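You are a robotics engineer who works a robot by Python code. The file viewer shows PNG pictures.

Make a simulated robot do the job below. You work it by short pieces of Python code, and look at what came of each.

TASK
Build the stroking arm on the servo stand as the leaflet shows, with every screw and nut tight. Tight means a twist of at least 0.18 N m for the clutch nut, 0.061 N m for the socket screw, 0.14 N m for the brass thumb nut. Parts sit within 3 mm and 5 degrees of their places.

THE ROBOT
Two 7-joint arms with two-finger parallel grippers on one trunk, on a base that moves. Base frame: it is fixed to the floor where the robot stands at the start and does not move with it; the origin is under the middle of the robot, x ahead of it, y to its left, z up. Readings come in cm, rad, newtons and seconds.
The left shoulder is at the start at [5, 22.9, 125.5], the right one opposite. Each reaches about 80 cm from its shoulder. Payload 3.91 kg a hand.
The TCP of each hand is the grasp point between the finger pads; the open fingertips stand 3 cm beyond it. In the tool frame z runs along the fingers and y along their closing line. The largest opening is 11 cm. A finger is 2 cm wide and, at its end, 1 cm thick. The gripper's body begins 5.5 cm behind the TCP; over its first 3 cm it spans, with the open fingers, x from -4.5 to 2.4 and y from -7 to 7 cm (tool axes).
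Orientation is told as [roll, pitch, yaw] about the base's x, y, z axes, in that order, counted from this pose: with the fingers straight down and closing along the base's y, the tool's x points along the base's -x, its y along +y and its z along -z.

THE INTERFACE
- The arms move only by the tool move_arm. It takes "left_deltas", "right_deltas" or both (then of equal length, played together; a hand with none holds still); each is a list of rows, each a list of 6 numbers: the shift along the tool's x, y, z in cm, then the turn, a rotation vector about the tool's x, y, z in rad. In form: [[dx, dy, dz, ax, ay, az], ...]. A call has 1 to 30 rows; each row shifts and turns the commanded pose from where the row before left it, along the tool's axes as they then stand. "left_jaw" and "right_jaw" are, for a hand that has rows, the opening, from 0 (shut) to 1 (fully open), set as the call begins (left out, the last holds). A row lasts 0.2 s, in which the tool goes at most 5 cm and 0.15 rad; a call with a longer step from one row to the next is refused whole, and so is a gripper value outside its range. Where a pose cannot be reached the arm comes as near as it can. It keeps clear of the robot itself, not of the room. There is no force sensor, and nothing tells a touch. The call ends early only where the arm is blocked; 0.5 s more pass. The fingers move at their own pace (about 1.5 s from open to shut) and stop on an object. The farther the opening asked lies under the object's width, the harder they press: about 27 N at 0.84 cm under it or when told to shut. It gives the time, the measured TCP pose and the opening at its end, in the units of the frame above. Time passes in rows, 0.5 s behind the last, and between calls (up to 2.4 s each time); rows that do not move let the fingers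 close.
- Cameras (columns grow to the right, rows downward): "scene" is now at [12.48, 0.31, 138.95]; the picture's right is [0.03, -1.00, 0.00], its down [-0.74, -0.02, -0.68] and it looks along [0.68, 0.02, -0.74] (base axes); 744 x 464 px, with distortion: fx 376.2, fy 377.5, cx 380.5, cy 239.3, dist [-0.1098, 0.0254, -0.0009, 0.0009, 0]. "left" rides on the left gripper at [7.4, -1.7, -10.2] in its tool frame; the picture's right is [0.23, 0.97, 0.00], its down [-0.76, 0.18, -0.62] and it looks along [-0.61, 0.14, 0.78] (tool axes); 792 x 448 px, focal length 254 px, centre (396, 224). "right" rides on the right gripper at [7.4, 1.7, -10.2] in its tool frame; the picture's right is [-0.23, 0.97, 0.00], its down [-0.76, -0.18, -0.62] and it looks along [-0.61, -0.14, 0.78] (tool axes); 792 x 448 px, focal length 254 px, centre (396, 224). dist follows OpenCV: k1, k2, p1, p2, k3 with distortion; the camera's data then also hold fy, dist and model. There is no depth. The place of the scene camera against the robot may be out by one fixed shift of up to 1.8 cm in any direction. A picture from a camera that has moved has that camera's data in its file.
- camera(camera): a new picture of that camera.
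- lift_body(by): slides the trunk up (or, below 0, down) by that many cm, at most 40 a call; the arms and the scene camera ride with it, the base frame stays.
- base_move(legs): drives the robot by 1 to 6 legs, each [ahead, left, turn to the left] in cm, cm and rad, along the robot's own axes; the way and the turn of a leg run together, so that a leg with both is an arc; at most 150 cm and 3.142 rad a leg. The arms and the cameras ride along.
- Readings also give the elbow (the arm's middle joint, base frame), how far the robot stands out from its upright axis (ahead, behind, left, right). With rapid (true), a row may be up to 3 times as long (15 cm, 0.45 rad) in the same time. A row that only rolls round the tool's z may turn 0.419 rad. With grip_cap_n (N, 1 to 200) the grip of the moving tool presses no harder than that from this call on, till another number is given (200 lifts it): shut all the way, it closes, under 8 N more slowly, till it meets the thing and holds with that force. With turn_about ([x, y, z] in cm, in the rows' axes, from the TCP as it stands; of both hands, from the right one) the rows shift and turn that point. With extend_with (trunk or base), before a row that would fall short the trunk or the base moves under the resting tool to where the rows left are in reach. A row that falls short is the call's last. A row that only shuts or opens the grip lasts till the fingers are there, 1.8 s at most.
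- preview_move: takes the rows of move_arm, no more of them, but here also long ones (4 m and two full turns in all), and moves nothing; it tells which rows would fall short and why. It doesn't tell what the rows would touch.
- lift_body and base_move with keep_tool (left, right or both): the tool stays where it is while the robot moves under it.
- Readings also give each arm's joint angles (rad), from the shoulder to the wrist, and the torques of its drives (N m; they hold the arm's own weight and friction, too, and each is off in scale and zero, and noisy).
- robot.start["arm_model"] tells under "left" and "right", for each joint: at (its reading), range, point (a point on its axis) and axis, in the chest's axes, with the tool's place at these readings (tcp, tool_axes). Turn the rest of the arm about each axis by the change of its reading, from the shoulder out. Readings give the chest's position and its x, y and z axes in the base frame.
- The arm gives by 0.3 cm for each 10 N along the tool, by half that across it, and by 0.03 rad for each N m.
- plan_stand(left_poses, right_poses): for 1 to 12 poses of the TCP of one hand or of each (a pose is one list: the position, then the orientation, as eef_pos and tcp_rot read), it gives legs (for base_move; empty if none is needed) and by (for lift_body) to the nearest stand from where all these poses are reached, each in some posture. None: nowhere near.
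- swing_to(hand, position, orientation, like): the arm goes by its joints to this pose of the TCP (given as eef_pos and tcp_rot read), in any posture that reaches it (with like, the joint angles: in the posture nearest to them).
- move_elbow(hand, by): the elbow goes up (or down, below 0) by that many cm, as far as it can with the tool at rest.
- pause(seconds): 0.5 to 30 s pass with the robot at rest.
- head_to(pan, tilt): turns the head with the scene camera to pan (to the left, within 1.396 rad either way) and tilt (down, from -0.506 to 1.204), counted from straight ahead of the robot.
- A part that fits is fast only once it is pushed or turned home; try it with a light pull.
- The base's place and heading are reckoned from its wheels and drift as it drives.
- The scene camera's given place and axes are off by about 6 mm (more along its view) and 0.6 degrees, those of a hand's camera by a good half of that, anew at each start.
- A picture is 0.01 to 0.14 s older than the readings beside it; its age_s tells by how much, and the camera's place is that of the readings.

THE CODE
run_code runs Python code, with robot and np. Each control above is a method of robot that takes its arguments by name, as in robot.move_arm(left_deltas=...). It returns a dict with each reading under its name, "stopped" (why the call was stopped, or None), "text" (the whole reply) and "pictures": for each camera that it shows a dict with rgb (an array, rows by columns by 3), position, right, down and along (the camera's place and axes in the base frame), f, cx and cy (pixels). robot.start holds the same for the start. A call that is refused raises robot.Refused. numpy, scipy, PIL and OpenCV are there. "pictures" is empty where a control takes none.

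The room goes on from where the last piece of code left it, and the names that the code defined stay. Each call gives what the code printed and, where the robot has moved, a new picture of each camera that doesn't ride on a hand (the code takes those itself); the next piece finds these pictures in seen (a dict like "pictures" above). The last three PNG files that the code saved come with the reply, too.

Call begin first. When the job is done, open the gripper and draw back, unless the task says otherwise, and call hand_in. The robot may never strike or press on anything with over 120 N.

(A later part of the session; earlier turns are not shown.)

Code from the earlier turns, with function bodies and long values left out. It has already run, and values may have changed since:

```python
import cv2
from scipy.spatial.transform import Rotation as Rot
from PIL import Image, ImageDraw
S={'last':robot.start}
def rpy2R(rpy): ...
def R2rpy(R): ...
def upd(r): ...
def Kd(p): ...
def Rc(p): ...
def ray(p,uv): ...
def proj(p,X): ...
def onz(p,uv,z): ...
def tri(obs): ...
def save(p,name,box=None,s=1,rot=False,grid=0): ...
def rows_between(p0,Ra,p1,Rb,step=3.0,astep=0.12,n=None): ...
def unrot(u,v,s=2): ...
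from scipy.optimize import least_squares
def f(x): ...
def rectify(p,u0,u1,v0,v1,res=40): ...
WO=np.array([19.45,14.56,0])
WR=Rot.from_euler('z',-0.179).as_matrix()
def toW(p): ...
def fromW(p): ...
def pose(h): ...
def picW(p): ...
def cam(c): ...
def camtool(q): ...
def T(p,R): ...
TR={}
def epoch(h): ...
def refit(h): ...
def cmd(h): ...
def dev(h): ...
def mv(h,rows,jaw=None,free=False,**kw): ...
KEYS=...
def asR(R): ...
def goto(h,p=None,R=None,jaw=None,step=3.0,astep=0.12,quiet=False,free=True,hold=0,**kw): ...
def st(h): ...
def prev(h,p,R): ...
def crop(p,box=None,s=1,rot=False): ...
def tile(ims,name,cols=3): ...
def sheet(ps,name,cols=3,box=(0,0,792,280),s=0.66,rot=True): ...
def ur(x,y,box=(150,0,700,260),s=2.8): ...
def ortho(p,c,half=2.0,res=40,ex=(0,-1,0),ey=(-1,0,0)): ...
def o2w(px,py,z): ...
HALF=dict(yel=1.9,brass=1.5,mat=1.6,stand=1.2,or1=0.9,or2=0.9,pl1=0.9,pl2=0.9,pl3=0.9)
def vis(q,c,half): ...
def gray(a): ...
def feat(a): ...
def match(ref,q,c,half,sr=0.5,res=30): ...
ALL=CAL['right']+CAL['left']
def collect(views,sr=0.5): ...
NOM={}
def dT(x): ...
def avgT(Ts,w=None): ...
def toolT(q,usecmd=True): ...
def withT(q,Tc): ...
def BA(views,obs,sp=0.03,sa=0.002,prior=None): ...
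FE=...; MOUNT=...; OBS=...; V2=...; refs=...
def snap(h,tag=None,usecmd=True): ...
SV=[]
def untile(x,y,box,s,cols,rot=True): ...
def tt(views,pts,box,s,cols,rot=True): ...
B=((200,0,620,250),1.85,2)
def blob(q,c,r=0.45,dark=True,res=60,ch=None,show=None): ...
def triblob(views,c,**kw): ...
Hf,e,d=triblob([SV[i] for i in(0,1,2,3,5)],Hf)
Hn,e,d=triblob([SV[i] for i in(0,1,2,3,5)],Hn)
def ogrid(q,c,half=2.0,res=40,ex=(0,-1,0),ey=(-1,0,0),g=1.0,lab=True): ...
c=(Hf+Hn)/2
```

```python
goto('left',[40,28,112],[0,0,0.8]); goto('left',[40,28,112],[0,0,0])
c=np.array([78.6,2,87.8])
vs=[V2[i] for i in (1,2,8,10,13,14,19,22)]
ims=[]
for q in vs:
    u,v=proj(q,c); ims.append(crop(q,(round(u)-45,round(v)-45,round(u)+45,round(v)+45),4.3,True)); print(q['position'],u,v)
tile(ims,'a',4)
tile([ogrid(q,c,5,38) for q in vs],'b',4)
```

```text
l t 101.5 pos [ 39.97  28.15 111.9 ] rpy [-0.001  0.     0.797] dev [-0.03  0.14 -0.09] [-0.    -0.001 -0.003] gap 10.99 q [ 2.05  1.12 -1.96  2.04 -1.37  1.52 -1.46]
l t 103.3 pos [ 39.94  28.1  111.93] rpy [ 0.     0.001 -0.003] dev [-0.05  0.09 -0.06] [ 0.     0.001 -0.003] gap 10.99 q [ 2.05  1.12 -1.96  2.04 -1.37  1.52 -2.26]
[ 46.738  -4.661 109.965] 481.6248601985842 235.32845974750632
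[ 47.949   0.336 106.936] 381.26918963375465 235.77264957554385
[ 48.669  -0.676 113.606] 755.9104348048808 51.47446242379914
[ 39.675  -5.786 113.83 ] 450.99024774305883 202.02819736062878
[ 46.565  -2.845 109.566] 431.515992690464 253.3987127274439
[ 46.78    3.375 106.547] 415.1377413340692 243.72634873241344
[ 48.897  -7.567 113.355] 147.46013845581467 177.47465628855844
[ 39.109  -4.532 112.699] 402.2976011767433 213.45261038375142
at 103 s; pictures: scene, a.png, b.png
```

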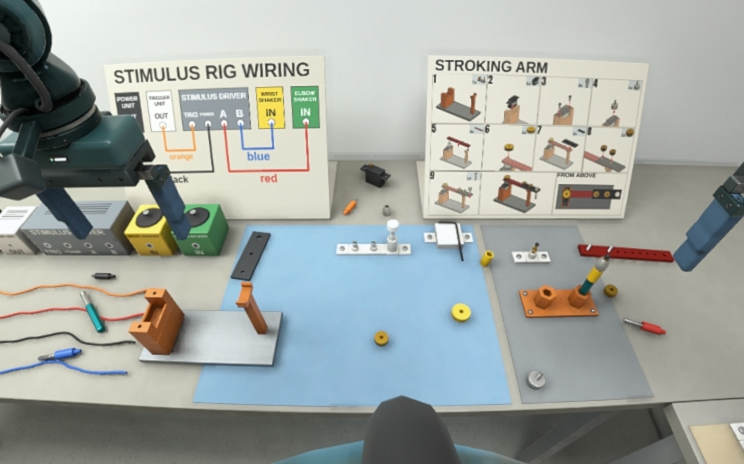

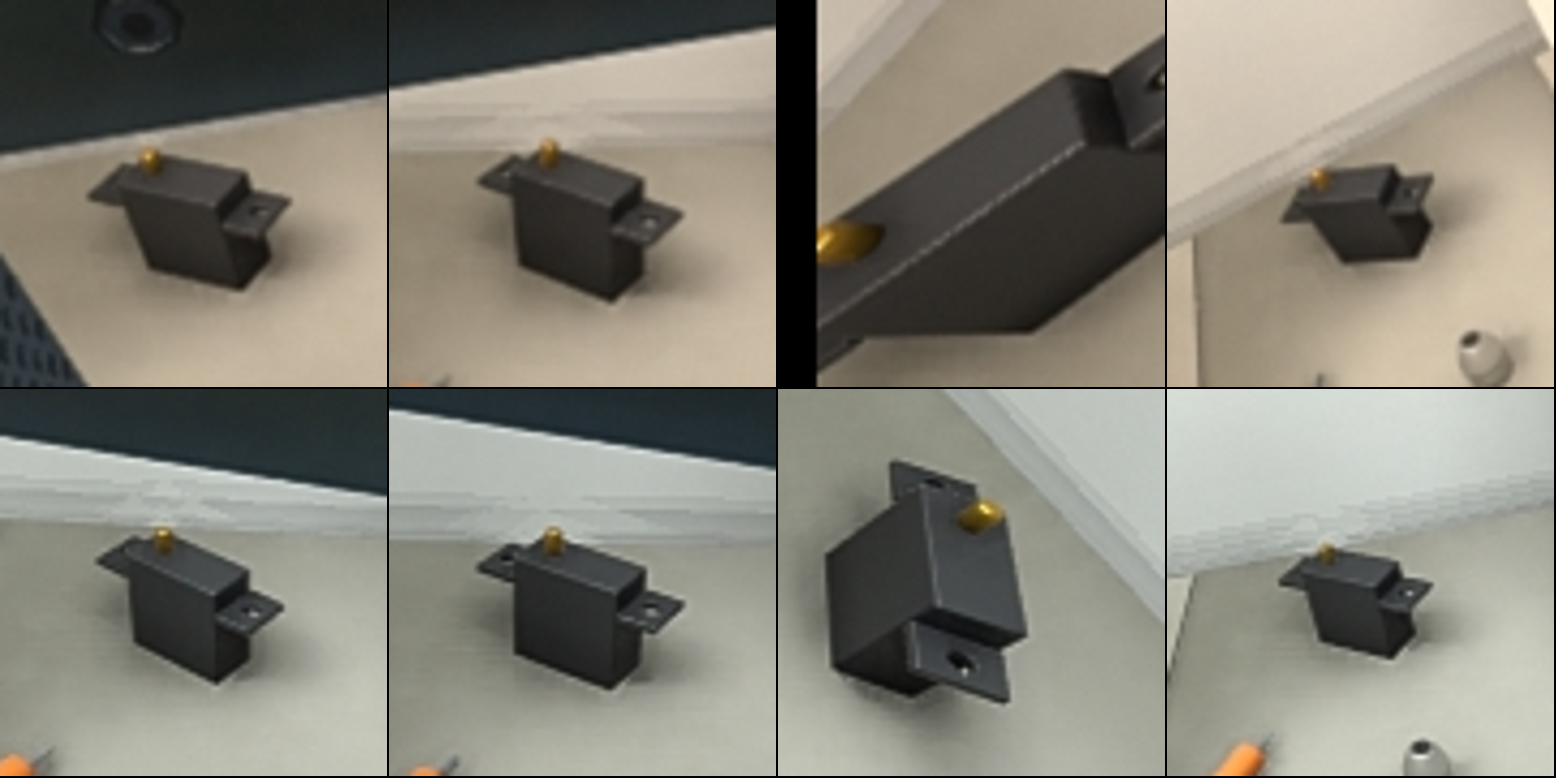

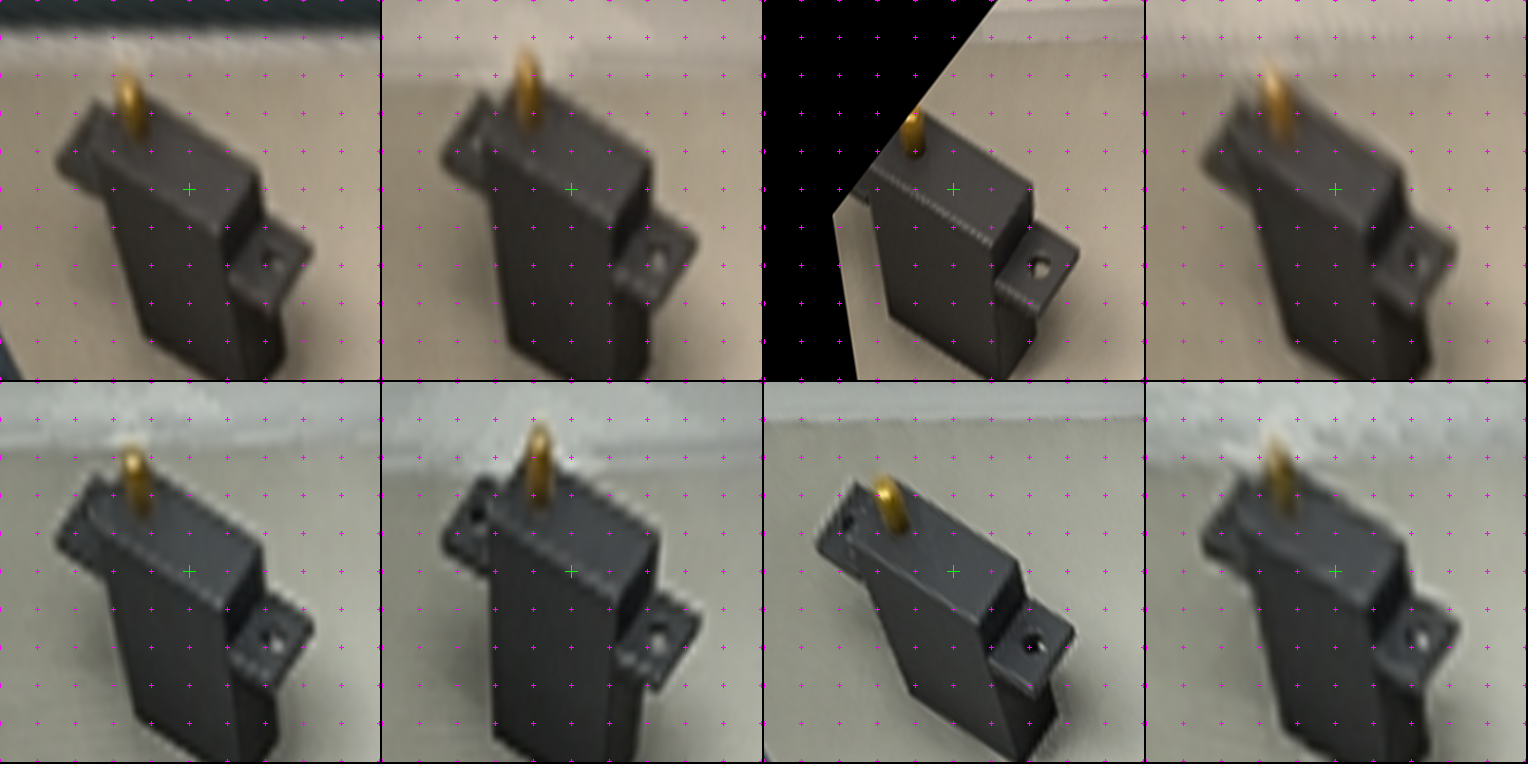

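```python
def lookR(h,campos,target,up=(0,0,1),uv=(396,130)):
    # tool pose putting the camera at campos with target at pixel uv; gripper body towards 'up'
    d=np.array(target,float)-campos; d/=np.linalg.norm(d)
    M=MOUNT[h]; dc=M[:3,:3]@np.array([(uv[0]-396)/254.4,(uv[1]-224)/254.4,1]); dc/=np.linalg.norm(dc)
    R,_=Rot.align_vectors([d,np.array(up,float)],[dc,[-1,0,0]],weights=[1000,1]); R=R.as_matrix()
    return np.array(campos,float)-R@M[:3,3],R
goto('left',[42,18,106],[0,0,0],jaw=0.45)
p,R=lookR('right',np.array([42,-16,116.]),[42,18,116]); print(p,R2rpy(R))
prev('right',p,R)
GS=[cam('scene')]
save(GS[0],'a',(0,0,400,300),3)
```

```text
l t 104.5 pos [ 41.97  17.89 105.98] rpy [ 0.005  0.003 -0.002] dev [-0.03 -0.11 -0.02] [ 0.005  0.003 -0.002] gap 4.89 q [ 1.9   0.78 -1.98  1.97 -1.42  1.33 -2.02]
[ 42.603  -3.614 119.796] [ 0.073 -1.26   1.571]
right hand would fall short: row 7, 8, 9, 10 (row 7: joint 7 at its end (1 is at the shoulder); short by 2.7 cm and 0.175 rad; another posture of the arm reaches the last pose; with extend_with the robot looks for a place from which the rows are in reach)
at 104 s; pictures: scene, a.png
```

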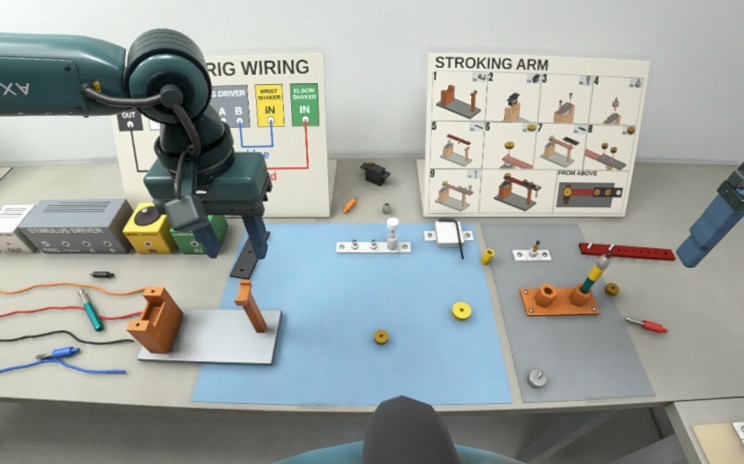

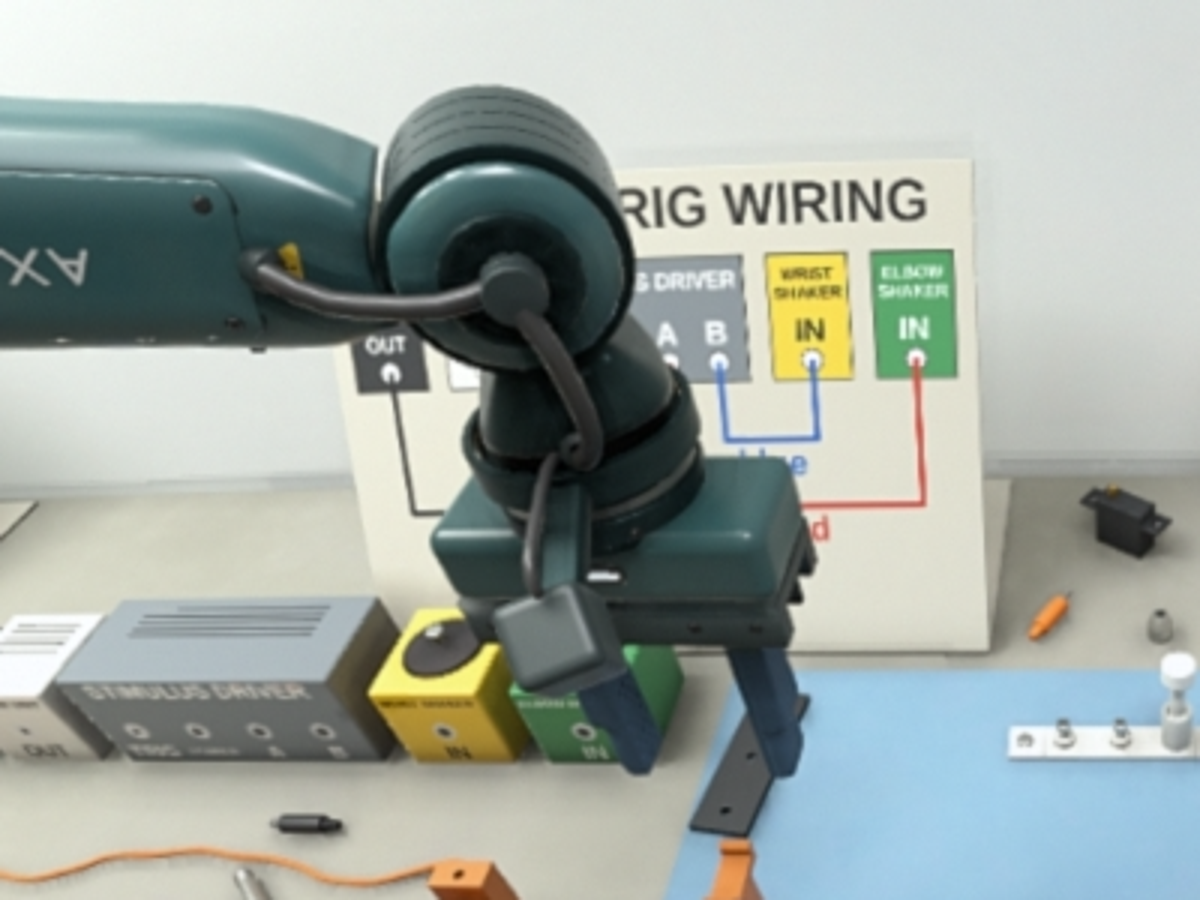

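```python
AM=robot.start['arm_model']
def chestT():
    r=S['last']; A=np.array(r['chest axes'],float); return T(toW(r['chest position']),WR.T@(A if True else A.T))
def fk(h,q,pts=False):
    m=AM[h]; X=np.eye(4); P=[]
    for i in range(7):
        a=np.array(m['axis'][i],float);a/=np.linalg.norm(a);p=np.array(m['point'][i],float)
        P.append(X[:3,:3]@p+X[:3,3])
        R=Rot.from_rotvec(a*(q[i]-m['at'][i])).as_matrix(); X=X@T(p-R@p,R)
    u,s,vt=np.linalg.svd(np.array(m['tool_axes'],float).T)
    X=X@T(m['tcp'],u@vt)
    return (X,np.array(P)) if pts else X
for h in('left','right'):
    X=chestT()@fk(h,S['last'][h+'_joint angles']); print(X[:3,3],R2rpy(X[:3,:3]),pose(h)[0],R2rpy(pose(h)[1]))
print(chestT())
def ik(h,p,R,q0=None,Tc=None,margin=0.06):
    Tc=chestT() if Tc is None else Tc; X=np.linalg.inv(Tc)@T(p,asR(R)); rg=np.array(AM[h]['range'])
    q0=np.array(S['last'][h+'_joint angles'] if q0 is None else q0,float); lo,hi=rg[:,0]+margin,rg[:,1]-margin
    def f(q):
        Y=fk(h,q); return np.r_[Y[:3,3]-X[:3,3],20*Rot.from_matrix(Y[:3,:3].T@X[:3,:3]).as_rotvec(),0.05*(q-q0)]
    s=least_squares(f,np.clip(q0,lo+1e-3,hi-1e-3),bounds=(lo,hi),max_nfev=60)
    return s.x,np.linalg.norm(s.fun[:6])
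# scene calibration
ob=[(np.array([58.05,8.1,85.7]),None)]
q=GS[0]; pts=[];uvs=[]
q2=withT(q,T(q['position']+[-1.2,0.3,0.3],Rc(q)))
tile([ogrid(q,FE[n],3,30) for n in FE]+[ogrid(q,Hf,3,30),ogrid(q,Hn,3,30)],'a',8)
goto('left',[42,10,108],[0,0,1.57+0.25]); GS.append(snap('left')); GS.append(cam('scene')); save(GS[-1],'b',(100,0,500,300),3)
```

```text
[ 33.111  31.476 106.   ] [0.004 0.004 0.356] [ 41.966  17.888 105.98 ] [ 0.005  0.003 -0.002]
[ 43.961 -19.946 114.911] [0.001 0.005 0.363] [ 34.013 -34.089 115.01 ] [-0.     0.004  0.002]
[[  0.936  -0.351   0.      0.499]
 [  0.351   0.936  -0.     -0.062]
 [  0.      0.      1.    125.31 ]
 [  0.      0.      0.      1.   ]]
l t 108.3 pos [ 42.01   9.91 108.04] rpy [0.004 0.001 1.82 ] dev [ 0.01 -0.09  0.04] [-0.002  0.003 -0.   ] gap 4.89 q [ 1.98  0.52 -2.01  1.89 -1.29  1.26 -0.07]
at 108 s; pictures: scene, a.png, b.png
```

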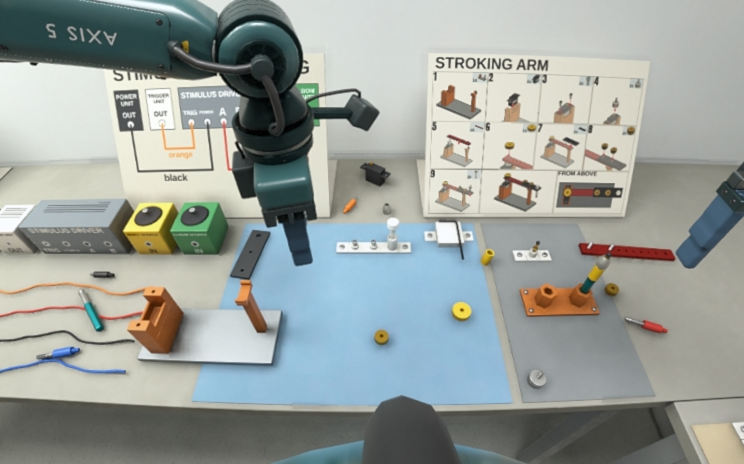

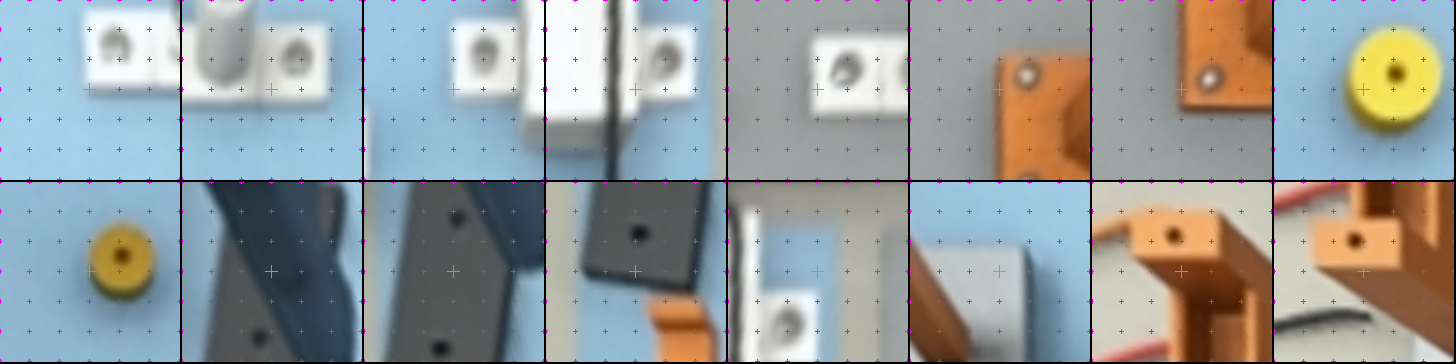

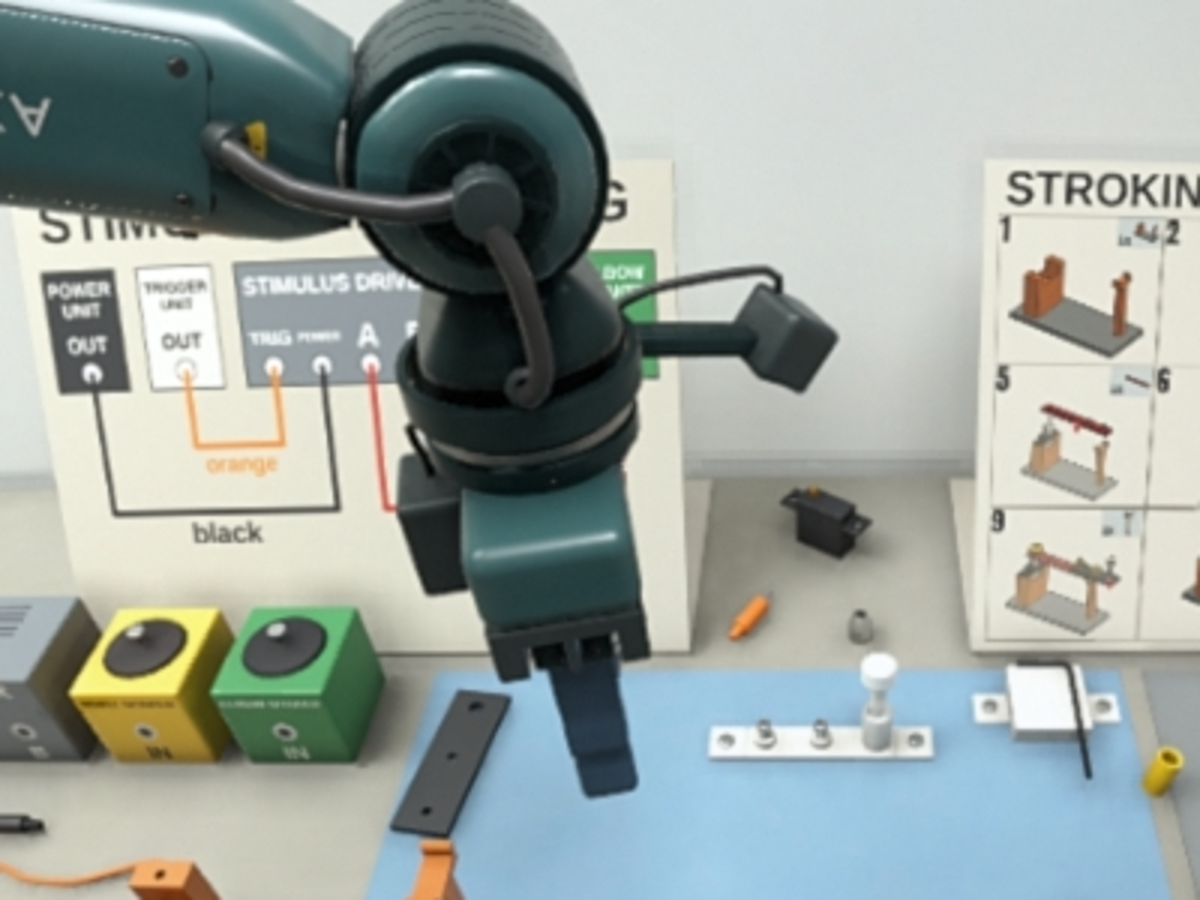

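```python
def chestT():
    r=S['last']; A=np.array(r['chest axes'],float); u,s,vt=np.linalg.svd(A); return T(toW(r['chest position']),WR.T@(u@vt).T)
for h in('left','right'):
    X=chestT()@fk(h,S['last'][h+'_joint angles']); print(X[:3,3]-pose(h)[0],R2rpy(X[:3,:3])-R2rpy(pose(h)[1]))
# scene calibration from the marks
q=GS[0]; names=list(FE)+['Hf','Hn']; P3={**FE,'Hf':Hf,'Hn':Hn}
marks={'rackL':(115,47),'rackR':(296-182,57),'keyL':(484-364,53),'keyR':(666-546,57),'bitL':(846-728,70),'or1':(1026-910,75),'or2':(1209-1092,78),'yel':(1396-1274,74),'brass':(122,256-182),'pl3':(639-546,233-182),'pl2':(457-364,218-182),'Hf':(1174-1092,235-182),'Hn':(1355-1274,240-182)}
Xs=[];uvs=[]
for n,(x,y) in marks.items():
    Xs.append(P3[n]); uvs.append(proj(q,P3[n]+[-(y-89.5)/30,-(x-89.5)/30,0]))
def f(x): return (proj(withT(q,T(q['position'],Rc(q))@dT(x)),Xs)-uvs).ravel()
s=least_squares(lambda x:np.r_[f(x)/.5,x[:3]/1.5,x[3:]/.015],np.zeros(6)); SC=dT(s.x); print(s.x,f(s.x).std())
def scene():
    q=cam('scene'); return withT(q,T(q['position'],Rc(q))@SC)
goto('left',[36,34,112],[0,0,0.5])
prev('right',[30,-34,108],[0,-0.4,0.6])
goto('right',[30,-34,108],[0,-0.4,0.55]); q=snap('right'); 
im=Image.fromarray(q['rgb']); d=ImageDraw.Draw(im)
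for x in (10,15,20,28.6):
    d.line([tuple(u) for u in proj(q,[[x,y,85] for y in(-25,-10,0,10,25)])],fill=(255,0,255))
for y in (-15,0,15):
    d.line([tuple(u) for u in proj(q,[[x,y,85] for x in(10,28.6)])],fill=(0,255,0))
save(np.array(im),'a',s=1.8,rot=True); print(q['position'])
```

```text
[0.181 0.012 0.027] [-0.001  0.001  0.001]
[ 0.205  0.09  -0.046] [ 0.001 -0.002 -0.   ]
[-2.718 -0.131  0.712 -0.015  0.027 -0.018] 0.4998594036525226
l t 111.2 pos [ 35.94  34.03 112.04] rpy [-0.005  0.001  0.499] dev [-0.05  0.03  0.04] [-0.005 -0.002 -0.001] gap 4.89 q [ 2.14  1.38 -2.    2.14 -1.41  1.62 -1.9 ]
right hand would fall short: row 4 (row 4: joint 7 at its end (1 is at the shoulder); short by 1.1 cm and 0.105 rad; another posture of the arm reaches the last pose; with extend_with the robot looks for a place from which the rows are in reach)
extra {'right hand out of reach, approached as far as the arm can': 'row 6 (row 6: joint 4, 7 at its end (1 is at the shoulder); short by 0.6 cm and 0.052 rad)'}
r t 113.2 pos [ 30.32 -33.92 108.39] rpy [ 0.007 -0.365  0.502] dev [0.32 0.06 0.35] [-0.011  0.033 -0.045] gap 11.02 q [ 1.4   1.84 -1.4   2.47 -1.58  1.17 -3.01]
[ 20.227 -38.119 115.408]
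at 113 s; pictures: scene, a.png
```

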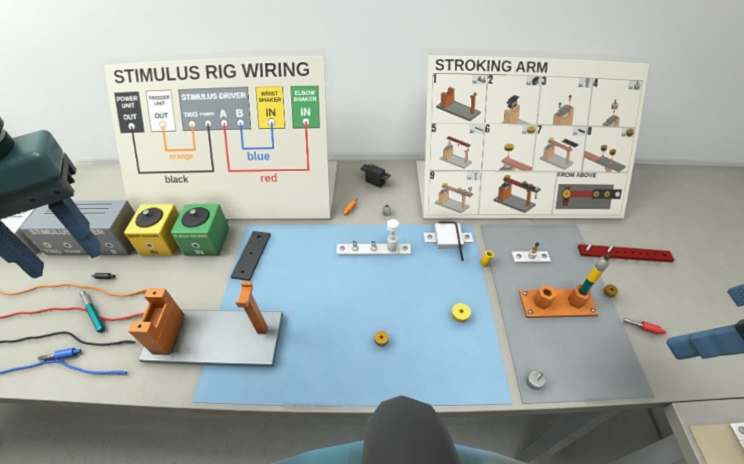

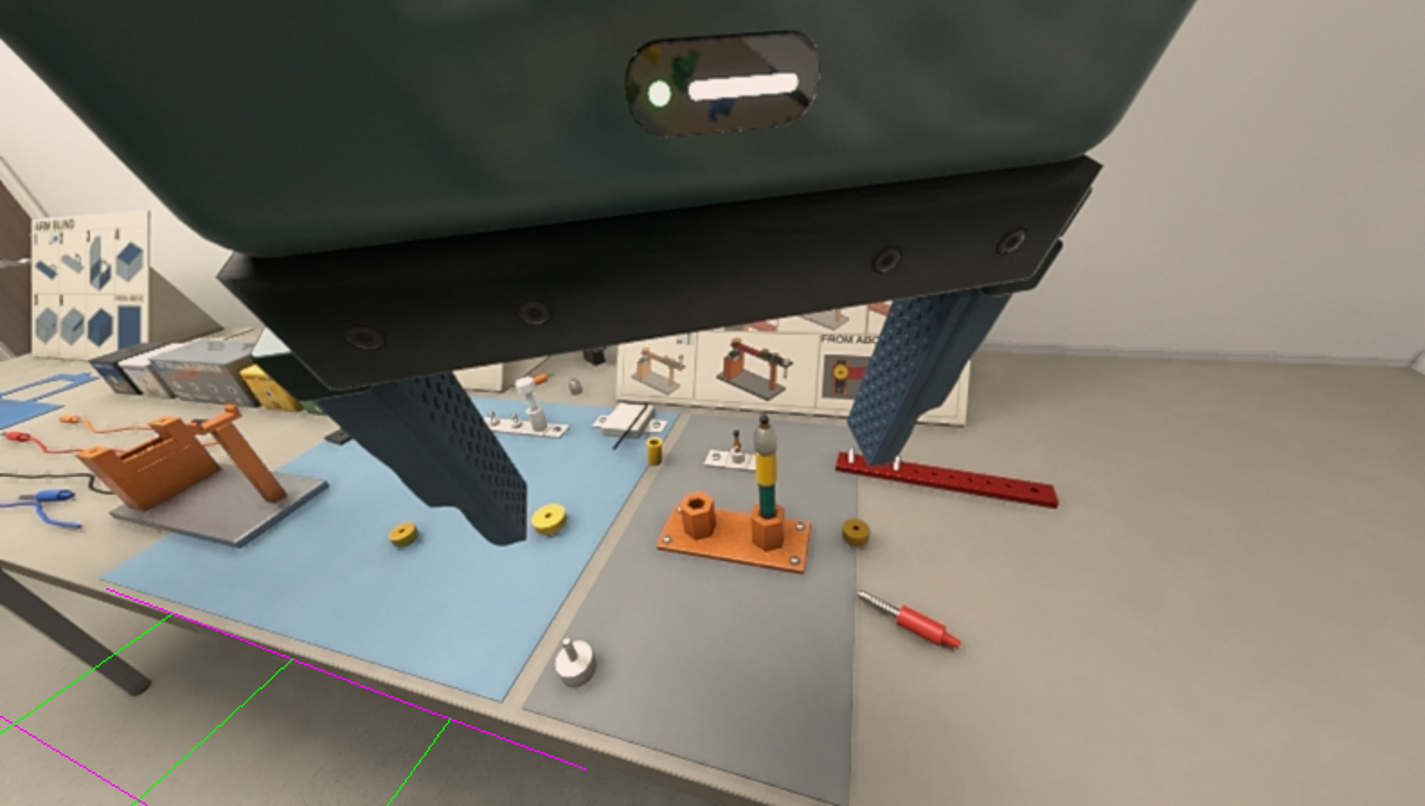

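```python
def mv(h,rows,jaw=None,free=False,tol=1.0,**kw):
    r=None
    for i in range(0,len(rows),30):
        a={h+'_deltas':[[float(x) for x in w] for w in rows[i:i+30]]}
        if jaw is not None and i==0: a[h+'_jaw']=float(jaw)
        r=upd(robot.move_arm(**a,**kw))
        for w in rows[i:i+30]: TR[h]['A']=TR[h]['A']@T(w[:3],Rot.from_rotvec(w[3:]).as_matrix())
        extra=[k for k in r if k not in KEYS]
        if extra: print('extra',{k:r[k] for k in extra})
        d,a=dev(h)
        if r['stopped'] or any('out of reach' in k for k in extra) or np.linalg.norm(d)>tol or np.linalg.norm(a)>0.1:
            print('!! STOPPED/SHORT',r['stopped'],d,a); epoch(h); S['bad']=True; raise RuntimeError('move fell short')
    if free: TR[h]['obs'].append((TR[h]['A'].copy(),T(*pose(h)))); refit(h)
    return r
def spin(h,a,step=0.3,free=True,**kw):
    # turn about the tool z by a (positive = clockwise seen from above for a hand pointing down)
    n=int(np.ceil(abs(a)/step)); return mv(h,[[0,0,0,0,0,a/n]]*n,free=free,**kw)
epoch('right')
goto('right',[38,-28,112],[0,0,0])
goto('left',[34,34,108],[0,0,0.5]); spin('left',-3.9); st('left')
goto('left',[30,32,108],[0,-0.35,4.4]); q=snap('left')
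im=Image.fromarray(q['rgb']); d=ImageDraw.Draw(im)
for x in (0,10,15,20,29):
    d.line([tuple(u) for u in proj(q,[[x,y,85] for y in(-15,-10,0,10,15)])],fill=(255,0,255))
for y in (-15,0,15):
    d.line([tuple(u) for u in proj(q,[[x,y,85] for x in(0,29)])],fill=(0,255,0))
save(np.array(im),'a',s=1.8,rot=True); print(q['position'])
```

```text
r t 114.8 pos [ 38.01 -28.01 112.09] rpy [ 0.002 -0.007  0.002] dev [ 0.02 -0.    0.02] [ 0.    -0.003  0.001] gap 11.02 q [ 1.48  1.17 -1.27  2.11 -1.49  1.77 -2.19]
l t 115.8 pos [ 33.87  33.97 108.01] rpy [0.    0.003 0.499] dev [-0.12 -0.02  0.01] [-0.001  0.003 -0.001] gap 4.89 q [ 2.11  1.44 -2.09  2.22 -1.51  1.54 -1.87]
l t 118.7 pos [ 33.91  34.01 108.02] rpy [ 0.002 -0.002 -1.882] dev [-0.08  0.01  0.02] [-0.002 -0.001  0.001] gap 4.89 q [ 2.08  1.44 -2.06  2.22 -1.51  1.54  2.02]
l t 119.8 pos [ 29.89  31.95 107.94] rpy [ 0.004 -0.353 -1.884] dev [-0.1  -0.04 -0.05] [-0.004 -0.003  0.   ] gap 4.89 q [ 2.05  1.62 -2.03  2.22 -1.24  1.49  1.86]
[ 31.474  42.557 115.009]
at 120 s; pictures: scene, a.png
```

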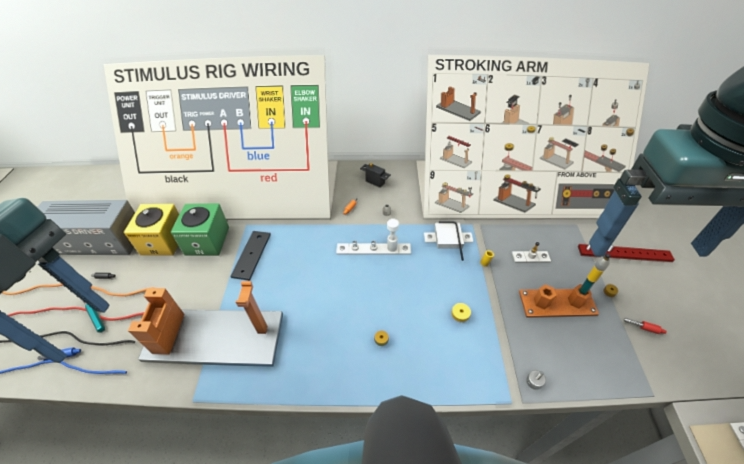

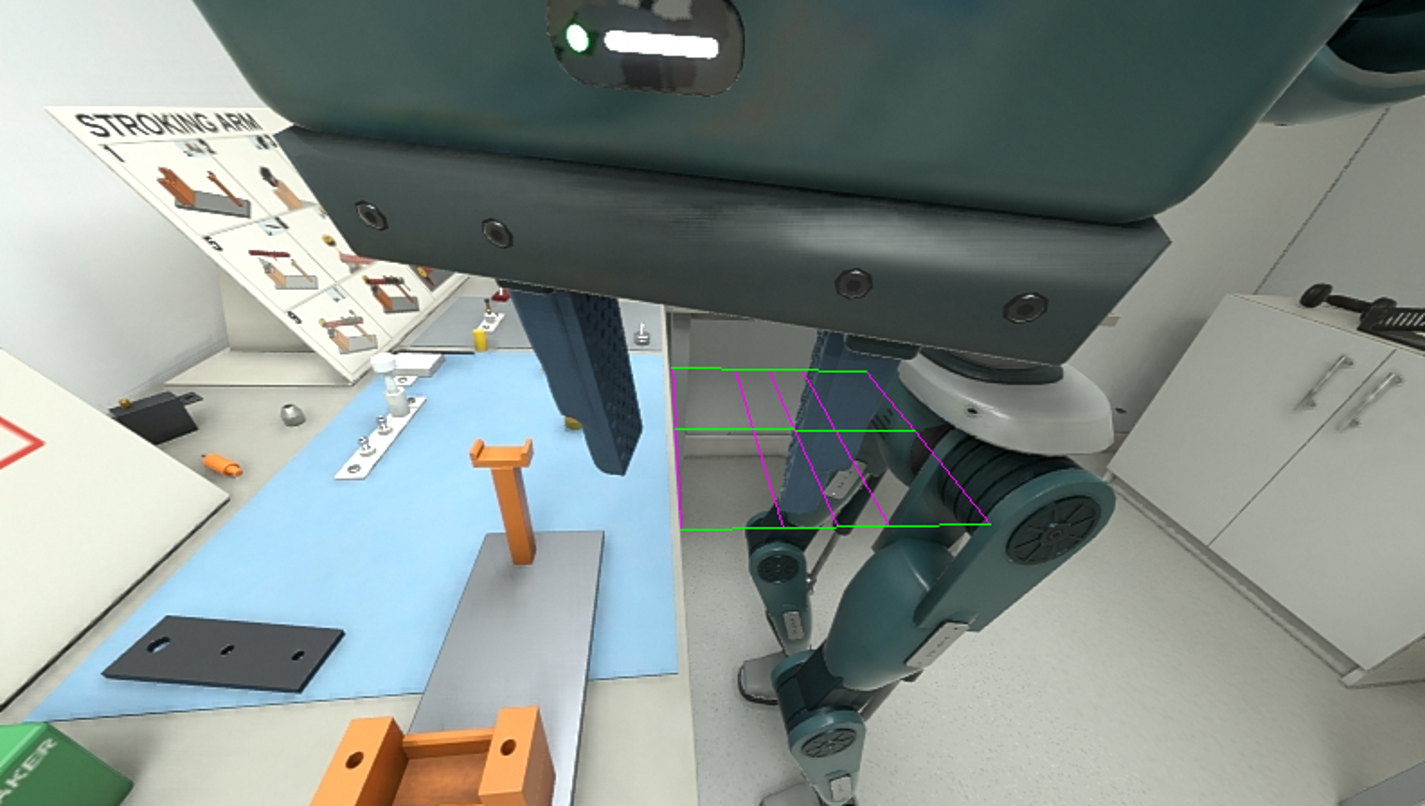

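```python
goto('left',[34,34,114],[0,0,4.4]); spin('left',4.0); goto('left',[34,34,116],[0,0,0],jaw=1)
goto('right',[38,-22,116],[0,0,0],jaw=0.45)
def baseW():
    b=S['last']['robot x, y, heading']; p=toW([b[0],b[1],0]); return np.array([p[0],p[1],b[2]-np.arctan2(WR[1,0],WR[0,0])])
def drive(x,y,th,**kw):
    b=baseW(); d=Rot.from_euler('z',-b[2]).apply([x-b[0],y-b[1],0]); legs=[]
    if abs(th-b[2])>0.02 and d[0]<0: pass
    legs.append([float(d[0]),float(d[1]),0.0])
    if abs(th-b[2])>0.02: legs.append([0,0,float(th-b[2])])
    r=upd(robot.base_move(legs=legs,**kw)); print('base',baseW(),r['stopped'],{k:r[k] for k in r if k not in KEYS})
    upd(robot.pause(seconds=1.5)); epoch('left');epoch('right')
print(baseW()); drive(11,22,0.3); st('left');st('right')
```

```text
l t 120.8 pos [ 34.01  33.84 114.13] rpy [ 0.001 -0.002 -1.88 ] dev [ 0.01 -0.16  0.12] [-0.002 -0.     0.003] gap 4.89 q [ 2.21  1.42 -1.99  2.19 -1.37  1.69  2.03]
l t 125.3 pos [ 34.07  33.95 115.95] rpy [-0.003 -0.004 -0.005] dev [ 0.07 -0.05 -0.05] [-0.003 -0.004 -0.005] gap 10.96 q [ 2.23  1.4  -1.93  2.16 -1.32  1.75 -2.38]
r t 127.1 pos [ 37.97 -21.98 116.01] rpy [-0.001 -0.003  0.005] dev [-0.    0.01  0.  ] [-0.001 -0.001  0.004] gap 4.98 q [ 1.56  0.97 -1.23  2.1  -1.41  1.85 -1.99]
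[0.526 0.014 0.003]
base [10.846 21.606  0.298] None {}
l t 132.4 pos [ 32.76  63.88 115.9 ] rpy [-0.001  0.     0.301] dev [0. 0. 0.] [0. 0. 0.] gap 10.96 q [ 2.13  1.41 -1.84  2.17 -1.34  1.75 -2.37]
r t 132.4 pos [ 53.24  11.7  115.88] rpy [0.    0.    0.305] dev [0. 0. 0.] [0. 0. 0.] gap 4.98 q [ 1.56  0.97 -1.23  2.1  -1.41  1.85 -1.99]
at 132 s; pictures: scene
```

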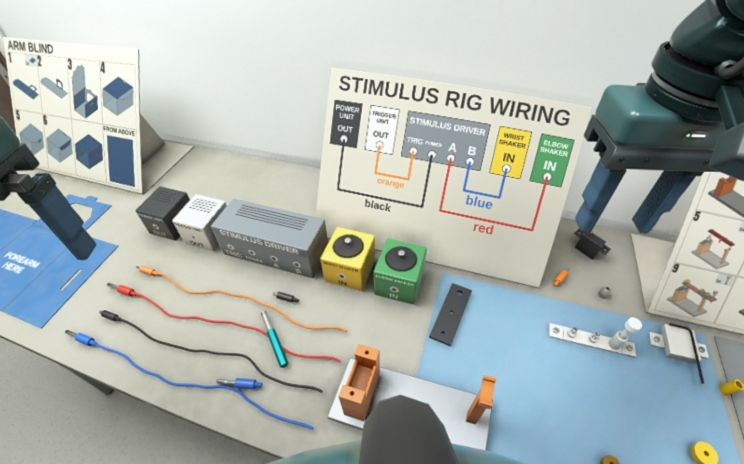

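```python
REF={}
def mkref(n,c,views,half):
    vs=[q for q in views if vis(q,c,half+0.3)]
    def qual(q):
        d=q['position']-c; return d[2]/np.linalg.norm(d)**1.5
    REF[n]=(np.array(c,float),half,feat(ortho(max(vs,key=qual),c,half,30)))
for n in ['rackL','rackR','keyL','bitL','or1','or2','pl1','pl2','pl3','mat','stand']: mkref(n,FE[n],V2,HALF.get(n,1.1))
mkref('Hf',Hf,SV,0.7); mkref('Hn',Hn,SV,0.7)
def register(views,names=None,sr=1.2,apply=True,thr=0.85):
    global WO,WR
    A=[];Bm=[];nn=[]
    for q in views:
        for n,(c,half,ref) in REF.items():
            if names and n not in names: continue
            d=q['position']-c
            if d[2]/np.linalg.norm(d)<0.5 or not vis(q,c,half+0.2): continue
            X,sc=match(ref,q,c,half,sr)
            if sc>thr: A.append(c[:2]);Bm.append(X[:2]);nn.append(n)
    A=np.array(A);Bm=np.array(Bm); c0=A.mean(0)
    def f(x):
        R=np.array([[np.cos(x[2]),-np.sin(x[2])],[np.sin(x[2]),np.cos(x[2])]]); return np.r_[(((A-c0)@R.T+c0+x[:2])-Bm).ravel()/0.04,x[2]/0.02]
    s=least_squares(f,np.r_[np.median(Bm-A,0),0],loss='cauchy'); x=s.x
    print('reg',x,'n',len(A),'res',[(n,list(map(float,np.round(e*0.04,2)))) for n,e in zip(nn,s.fun[:-1].reshape(-1,2))])
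    if apply:
        R=Rot.from_euler('z',x[2]).as_matrix(); c3=np.r_[c0,0]; G=T(c3+np.r_[x[:2],0]-R@c3,R)  # true -> old W
        WO=fromW(G[:3,3]); WR=WR@R; Gi=np.linalg.inv(G)
        for h in TR: TR[h]['T0']=Gi@TR[h]['T0']; TR[h]['obs']=[(a,Gi@m) for a,m in TR[h]['obs']]
    return x
def remask(h,views):
    pass
upd(robot.head_to(pan=-0.5,tilt=0.8))
vs=[]
for p,r in [([54,8,106],[0,0,0.3]),([55,0,103],[0,-0.1,0.3])]:
    goto('right',p,r,jaw=1,hold=4); vs.append(snap('right'))
register(vs)
q,e=ik('right',[78.3,2.1,90],[0,0,0.95],q0=[1.4,0.4,-1.5,0.8,-1.7,1.5,2.5]); print(q,e, chestT()[:3,:3]@fk('right',q,True)[1][3]+chestT()[:3,3])
```

```text
r t 135.4 pos [ 54.06   7.87 106.34] rpy [0.    0.001 0.305] dev [ 0.03 -0.06  0.17] [0.001 0.001 0.002] gap 10.96 q [ 1.33  1.13 -1.32  2.16 -1.64  1.65 -2.13]
r t 136.9 pos [ 55.02   0.01 103.1 ] rpy [-0.004 -0.101  0.297] dev [0.02 0.01 0.01] [-0.002 -0.001 -0.002] gap 10.96 q [ 1.22  1.42 -1.34  2.21 -1.76  1.44 -2.35]
reg [ 0.148 -0.257  0.   ] n 14 res [('rackL', [0.04, 0.0]), ('rackR', [0.02, 0.03]), ('keyL', [0.03, -0.02]), ('bitL', [-0.01, 0.07]), ('pl3', [0.02, -0.04]), ('mat', [0.04, 0.08]), ('rackL', [-0.04, -0.01]), ('rackR', [-0.04, 0.01]), ('keyL', [-0.04, -0.01]), ('bitL', [-0.06, 0.09]), ('pl1', [-0.0, -0.03]), ('pl2', [0.01, -0.0]), ('pl3', [-0.03, -0.06]), ('mat', [0.01, 0.09])]
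[ 1.231  0.615 -1.471  0.698 -1.675  1.296  2.574] 4.797330556591334e-05 [ 50.818  -6.816 117.332]
at 137 s; pictures: scene
```

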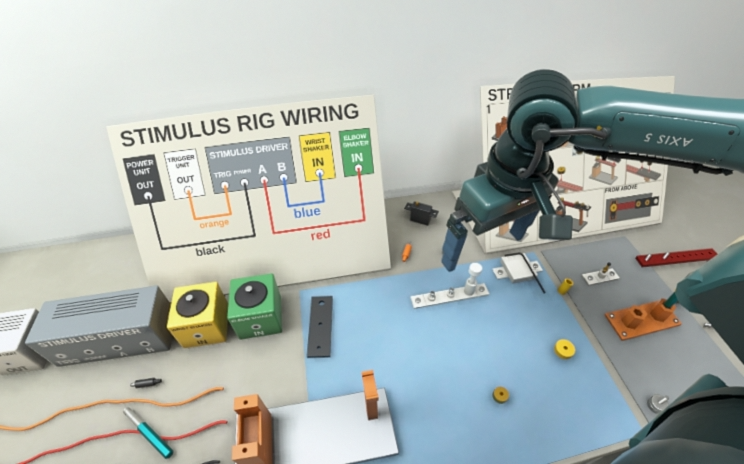

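```python
goto('right',[58,2,106],[0,0,0.3]); spin('right',2*np.pi-0.65); st('right')
S1=[]
goto('right',[68,2,104],[0,0,0.95],jaw=0.5,hold=3); S1.append(snap('right')); sc=scene()
goto('right',[74,2,103],[0,0,0.95]); S1.append(snap('right'))
def draw(q,segs,col=(255,0,255)):
    im=Image.fromarray(q['rgb']); d=ImageDraw.Draw(im)
    for sg in segs:
        sg=np.array(sg,float); P=np.vstack([np.linspace(a,b,12) for a,b in zip(sg[:-1],sg[1:])]); ok=((P-q['position'])@Rc(q))[:,2]>1
        if ok.sum()>1: d.line([tuple(u) for u in proj(q,P[ok])],fill=col)
    return np.array(im)
edges=[[[66.5,-7.6,85.1],[81.5,-7.6,111]],[[66.5,10.7,85.1],[81.5,10.7,111]],[[86.2,-8,85.1],[86.2,11,85.1]]]
tile([crop(draw(q,edges),(0,0,792,300),1.9,True) for q in S1],'a',1); save(draw(sc,edges),'b',s=2)
```

```text
r t 137.8 pos [ 58.05   1.89 105.98] rpy [0.004 0.001 0.298] dev [ 0.04 -0.08 -0.01] [ 0.003  0.002 -0.002] gap 10.96 q [ 1.3   1.26 -1.29  2.02 -1.63  1.63 -2.39]
extra {'right hand out of reach, approached as far as the arm can': 'row 19 (row 19: joint 7 at its end (1 is at the shoulder); short by 0.0 cm and 0.227 rad)'}
!! STOPPED/SHORT None [-0.021  0.099 -0.02 ] [-0.001 -0.002  0.226]
Traceback (most recent call last):
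  File "code32", line 2, in <module>
    goto('right',[58,2,106],[0,0,0.3]); spin('right',2*np.pi-0.65); st('right')
                                        ~~~~^^^^^^^^^^^^^^^^^^^^^^
  File "code29", line 18, in spin
    n=int(np.ceil(abs(a)/step)); return mv(h,[[0,0,0,0,0,a/n]]*n,free=free,**kw)
                                        ~~^^^^^^^^^^^^^^^^^^^^^^^^^^^^^^^^^^^^^^
  File "code29", line 13, in mv
    print('!! STOPPED/SHORT',r['stopped'],d,a); epoch(h); S['bad']=True; raise RuntimeError('move fell short')
                                                                         ^^^^^^^^^^^^^^^^^^^^^^^^^^^^^^^^^^^^^
RuntimeError: move fell short
at 142 s; pictures: scene
```

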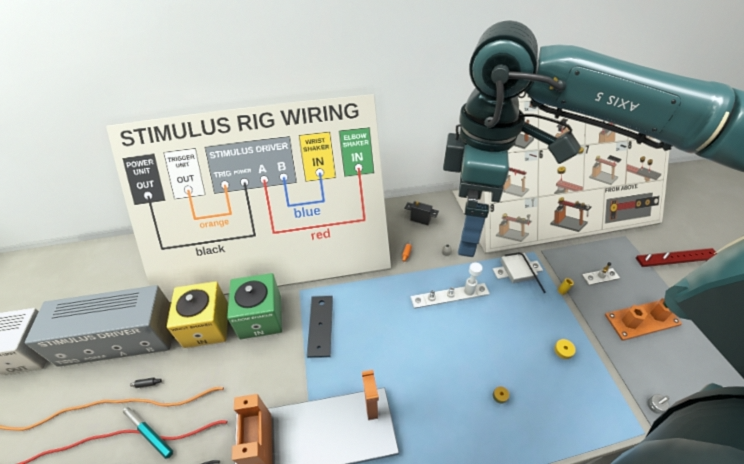

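```python
goto('right',[62,2,106],[0,0,1.3],jaw=0.5)
S1=[]
goto('right',[68,2,104],[0,0,1.15],hold=3); S1.append(snap('right')); sc=scene()
def draw(q,segs,col=(255,0,255)):
    im=Image.fromarray(q['rgb']); d=ImageDraw.Draw(im)
    for sg in segs:
        sg=np.array(sg,float); P=np.vstack([np.linspace(a,b,12) for a,b in zip(sg[:-1],sg[1:])]); ok=((P-q['position'])@Rc(q))[:,2]>1
        if ok.sum()>1: d.line([tuple(u) for u in proj(q,P[ok])],fill=col)
    return np.array(im)
edges=[[[66.5,-7.6,85.1],[81.5,-7.6,111]],[[66.5,10.7,85.1],[81.5,10.7,111]],[[86.2,-8,85.1],[86.2,11,85.1]]]
tile([crop(draw(q,edges),(0,0,792,300),1.9,True) for q in S1+[V2[3],V2[19]]],'a',1); save(draw(sc,edges),'b',s=2)
```

```text
r t 143.0 pos [ 62.12   1.81 105.89] rpy [0.006 0.    1.309] dev [ 0.06 -0.1  -0.05] [0.001 0.002 0.006] gap 5.83 q [ 1.21  1.17 -1.16  1.85 -1.68  1.68  2.79]
r t 144.2 pos [ 67.88   2.04 103.93] rpy [ 0.002 -0.003  1.147] dev [-0.07  0.01 -0.03] [ 0.002 -0.    -0.002] gap 5.51 q [ 1.22  1.03 -1.17  1.58 -1.75  1.66  2.8 ]
at 144 s; pictures: scene, a.png, b.png
```

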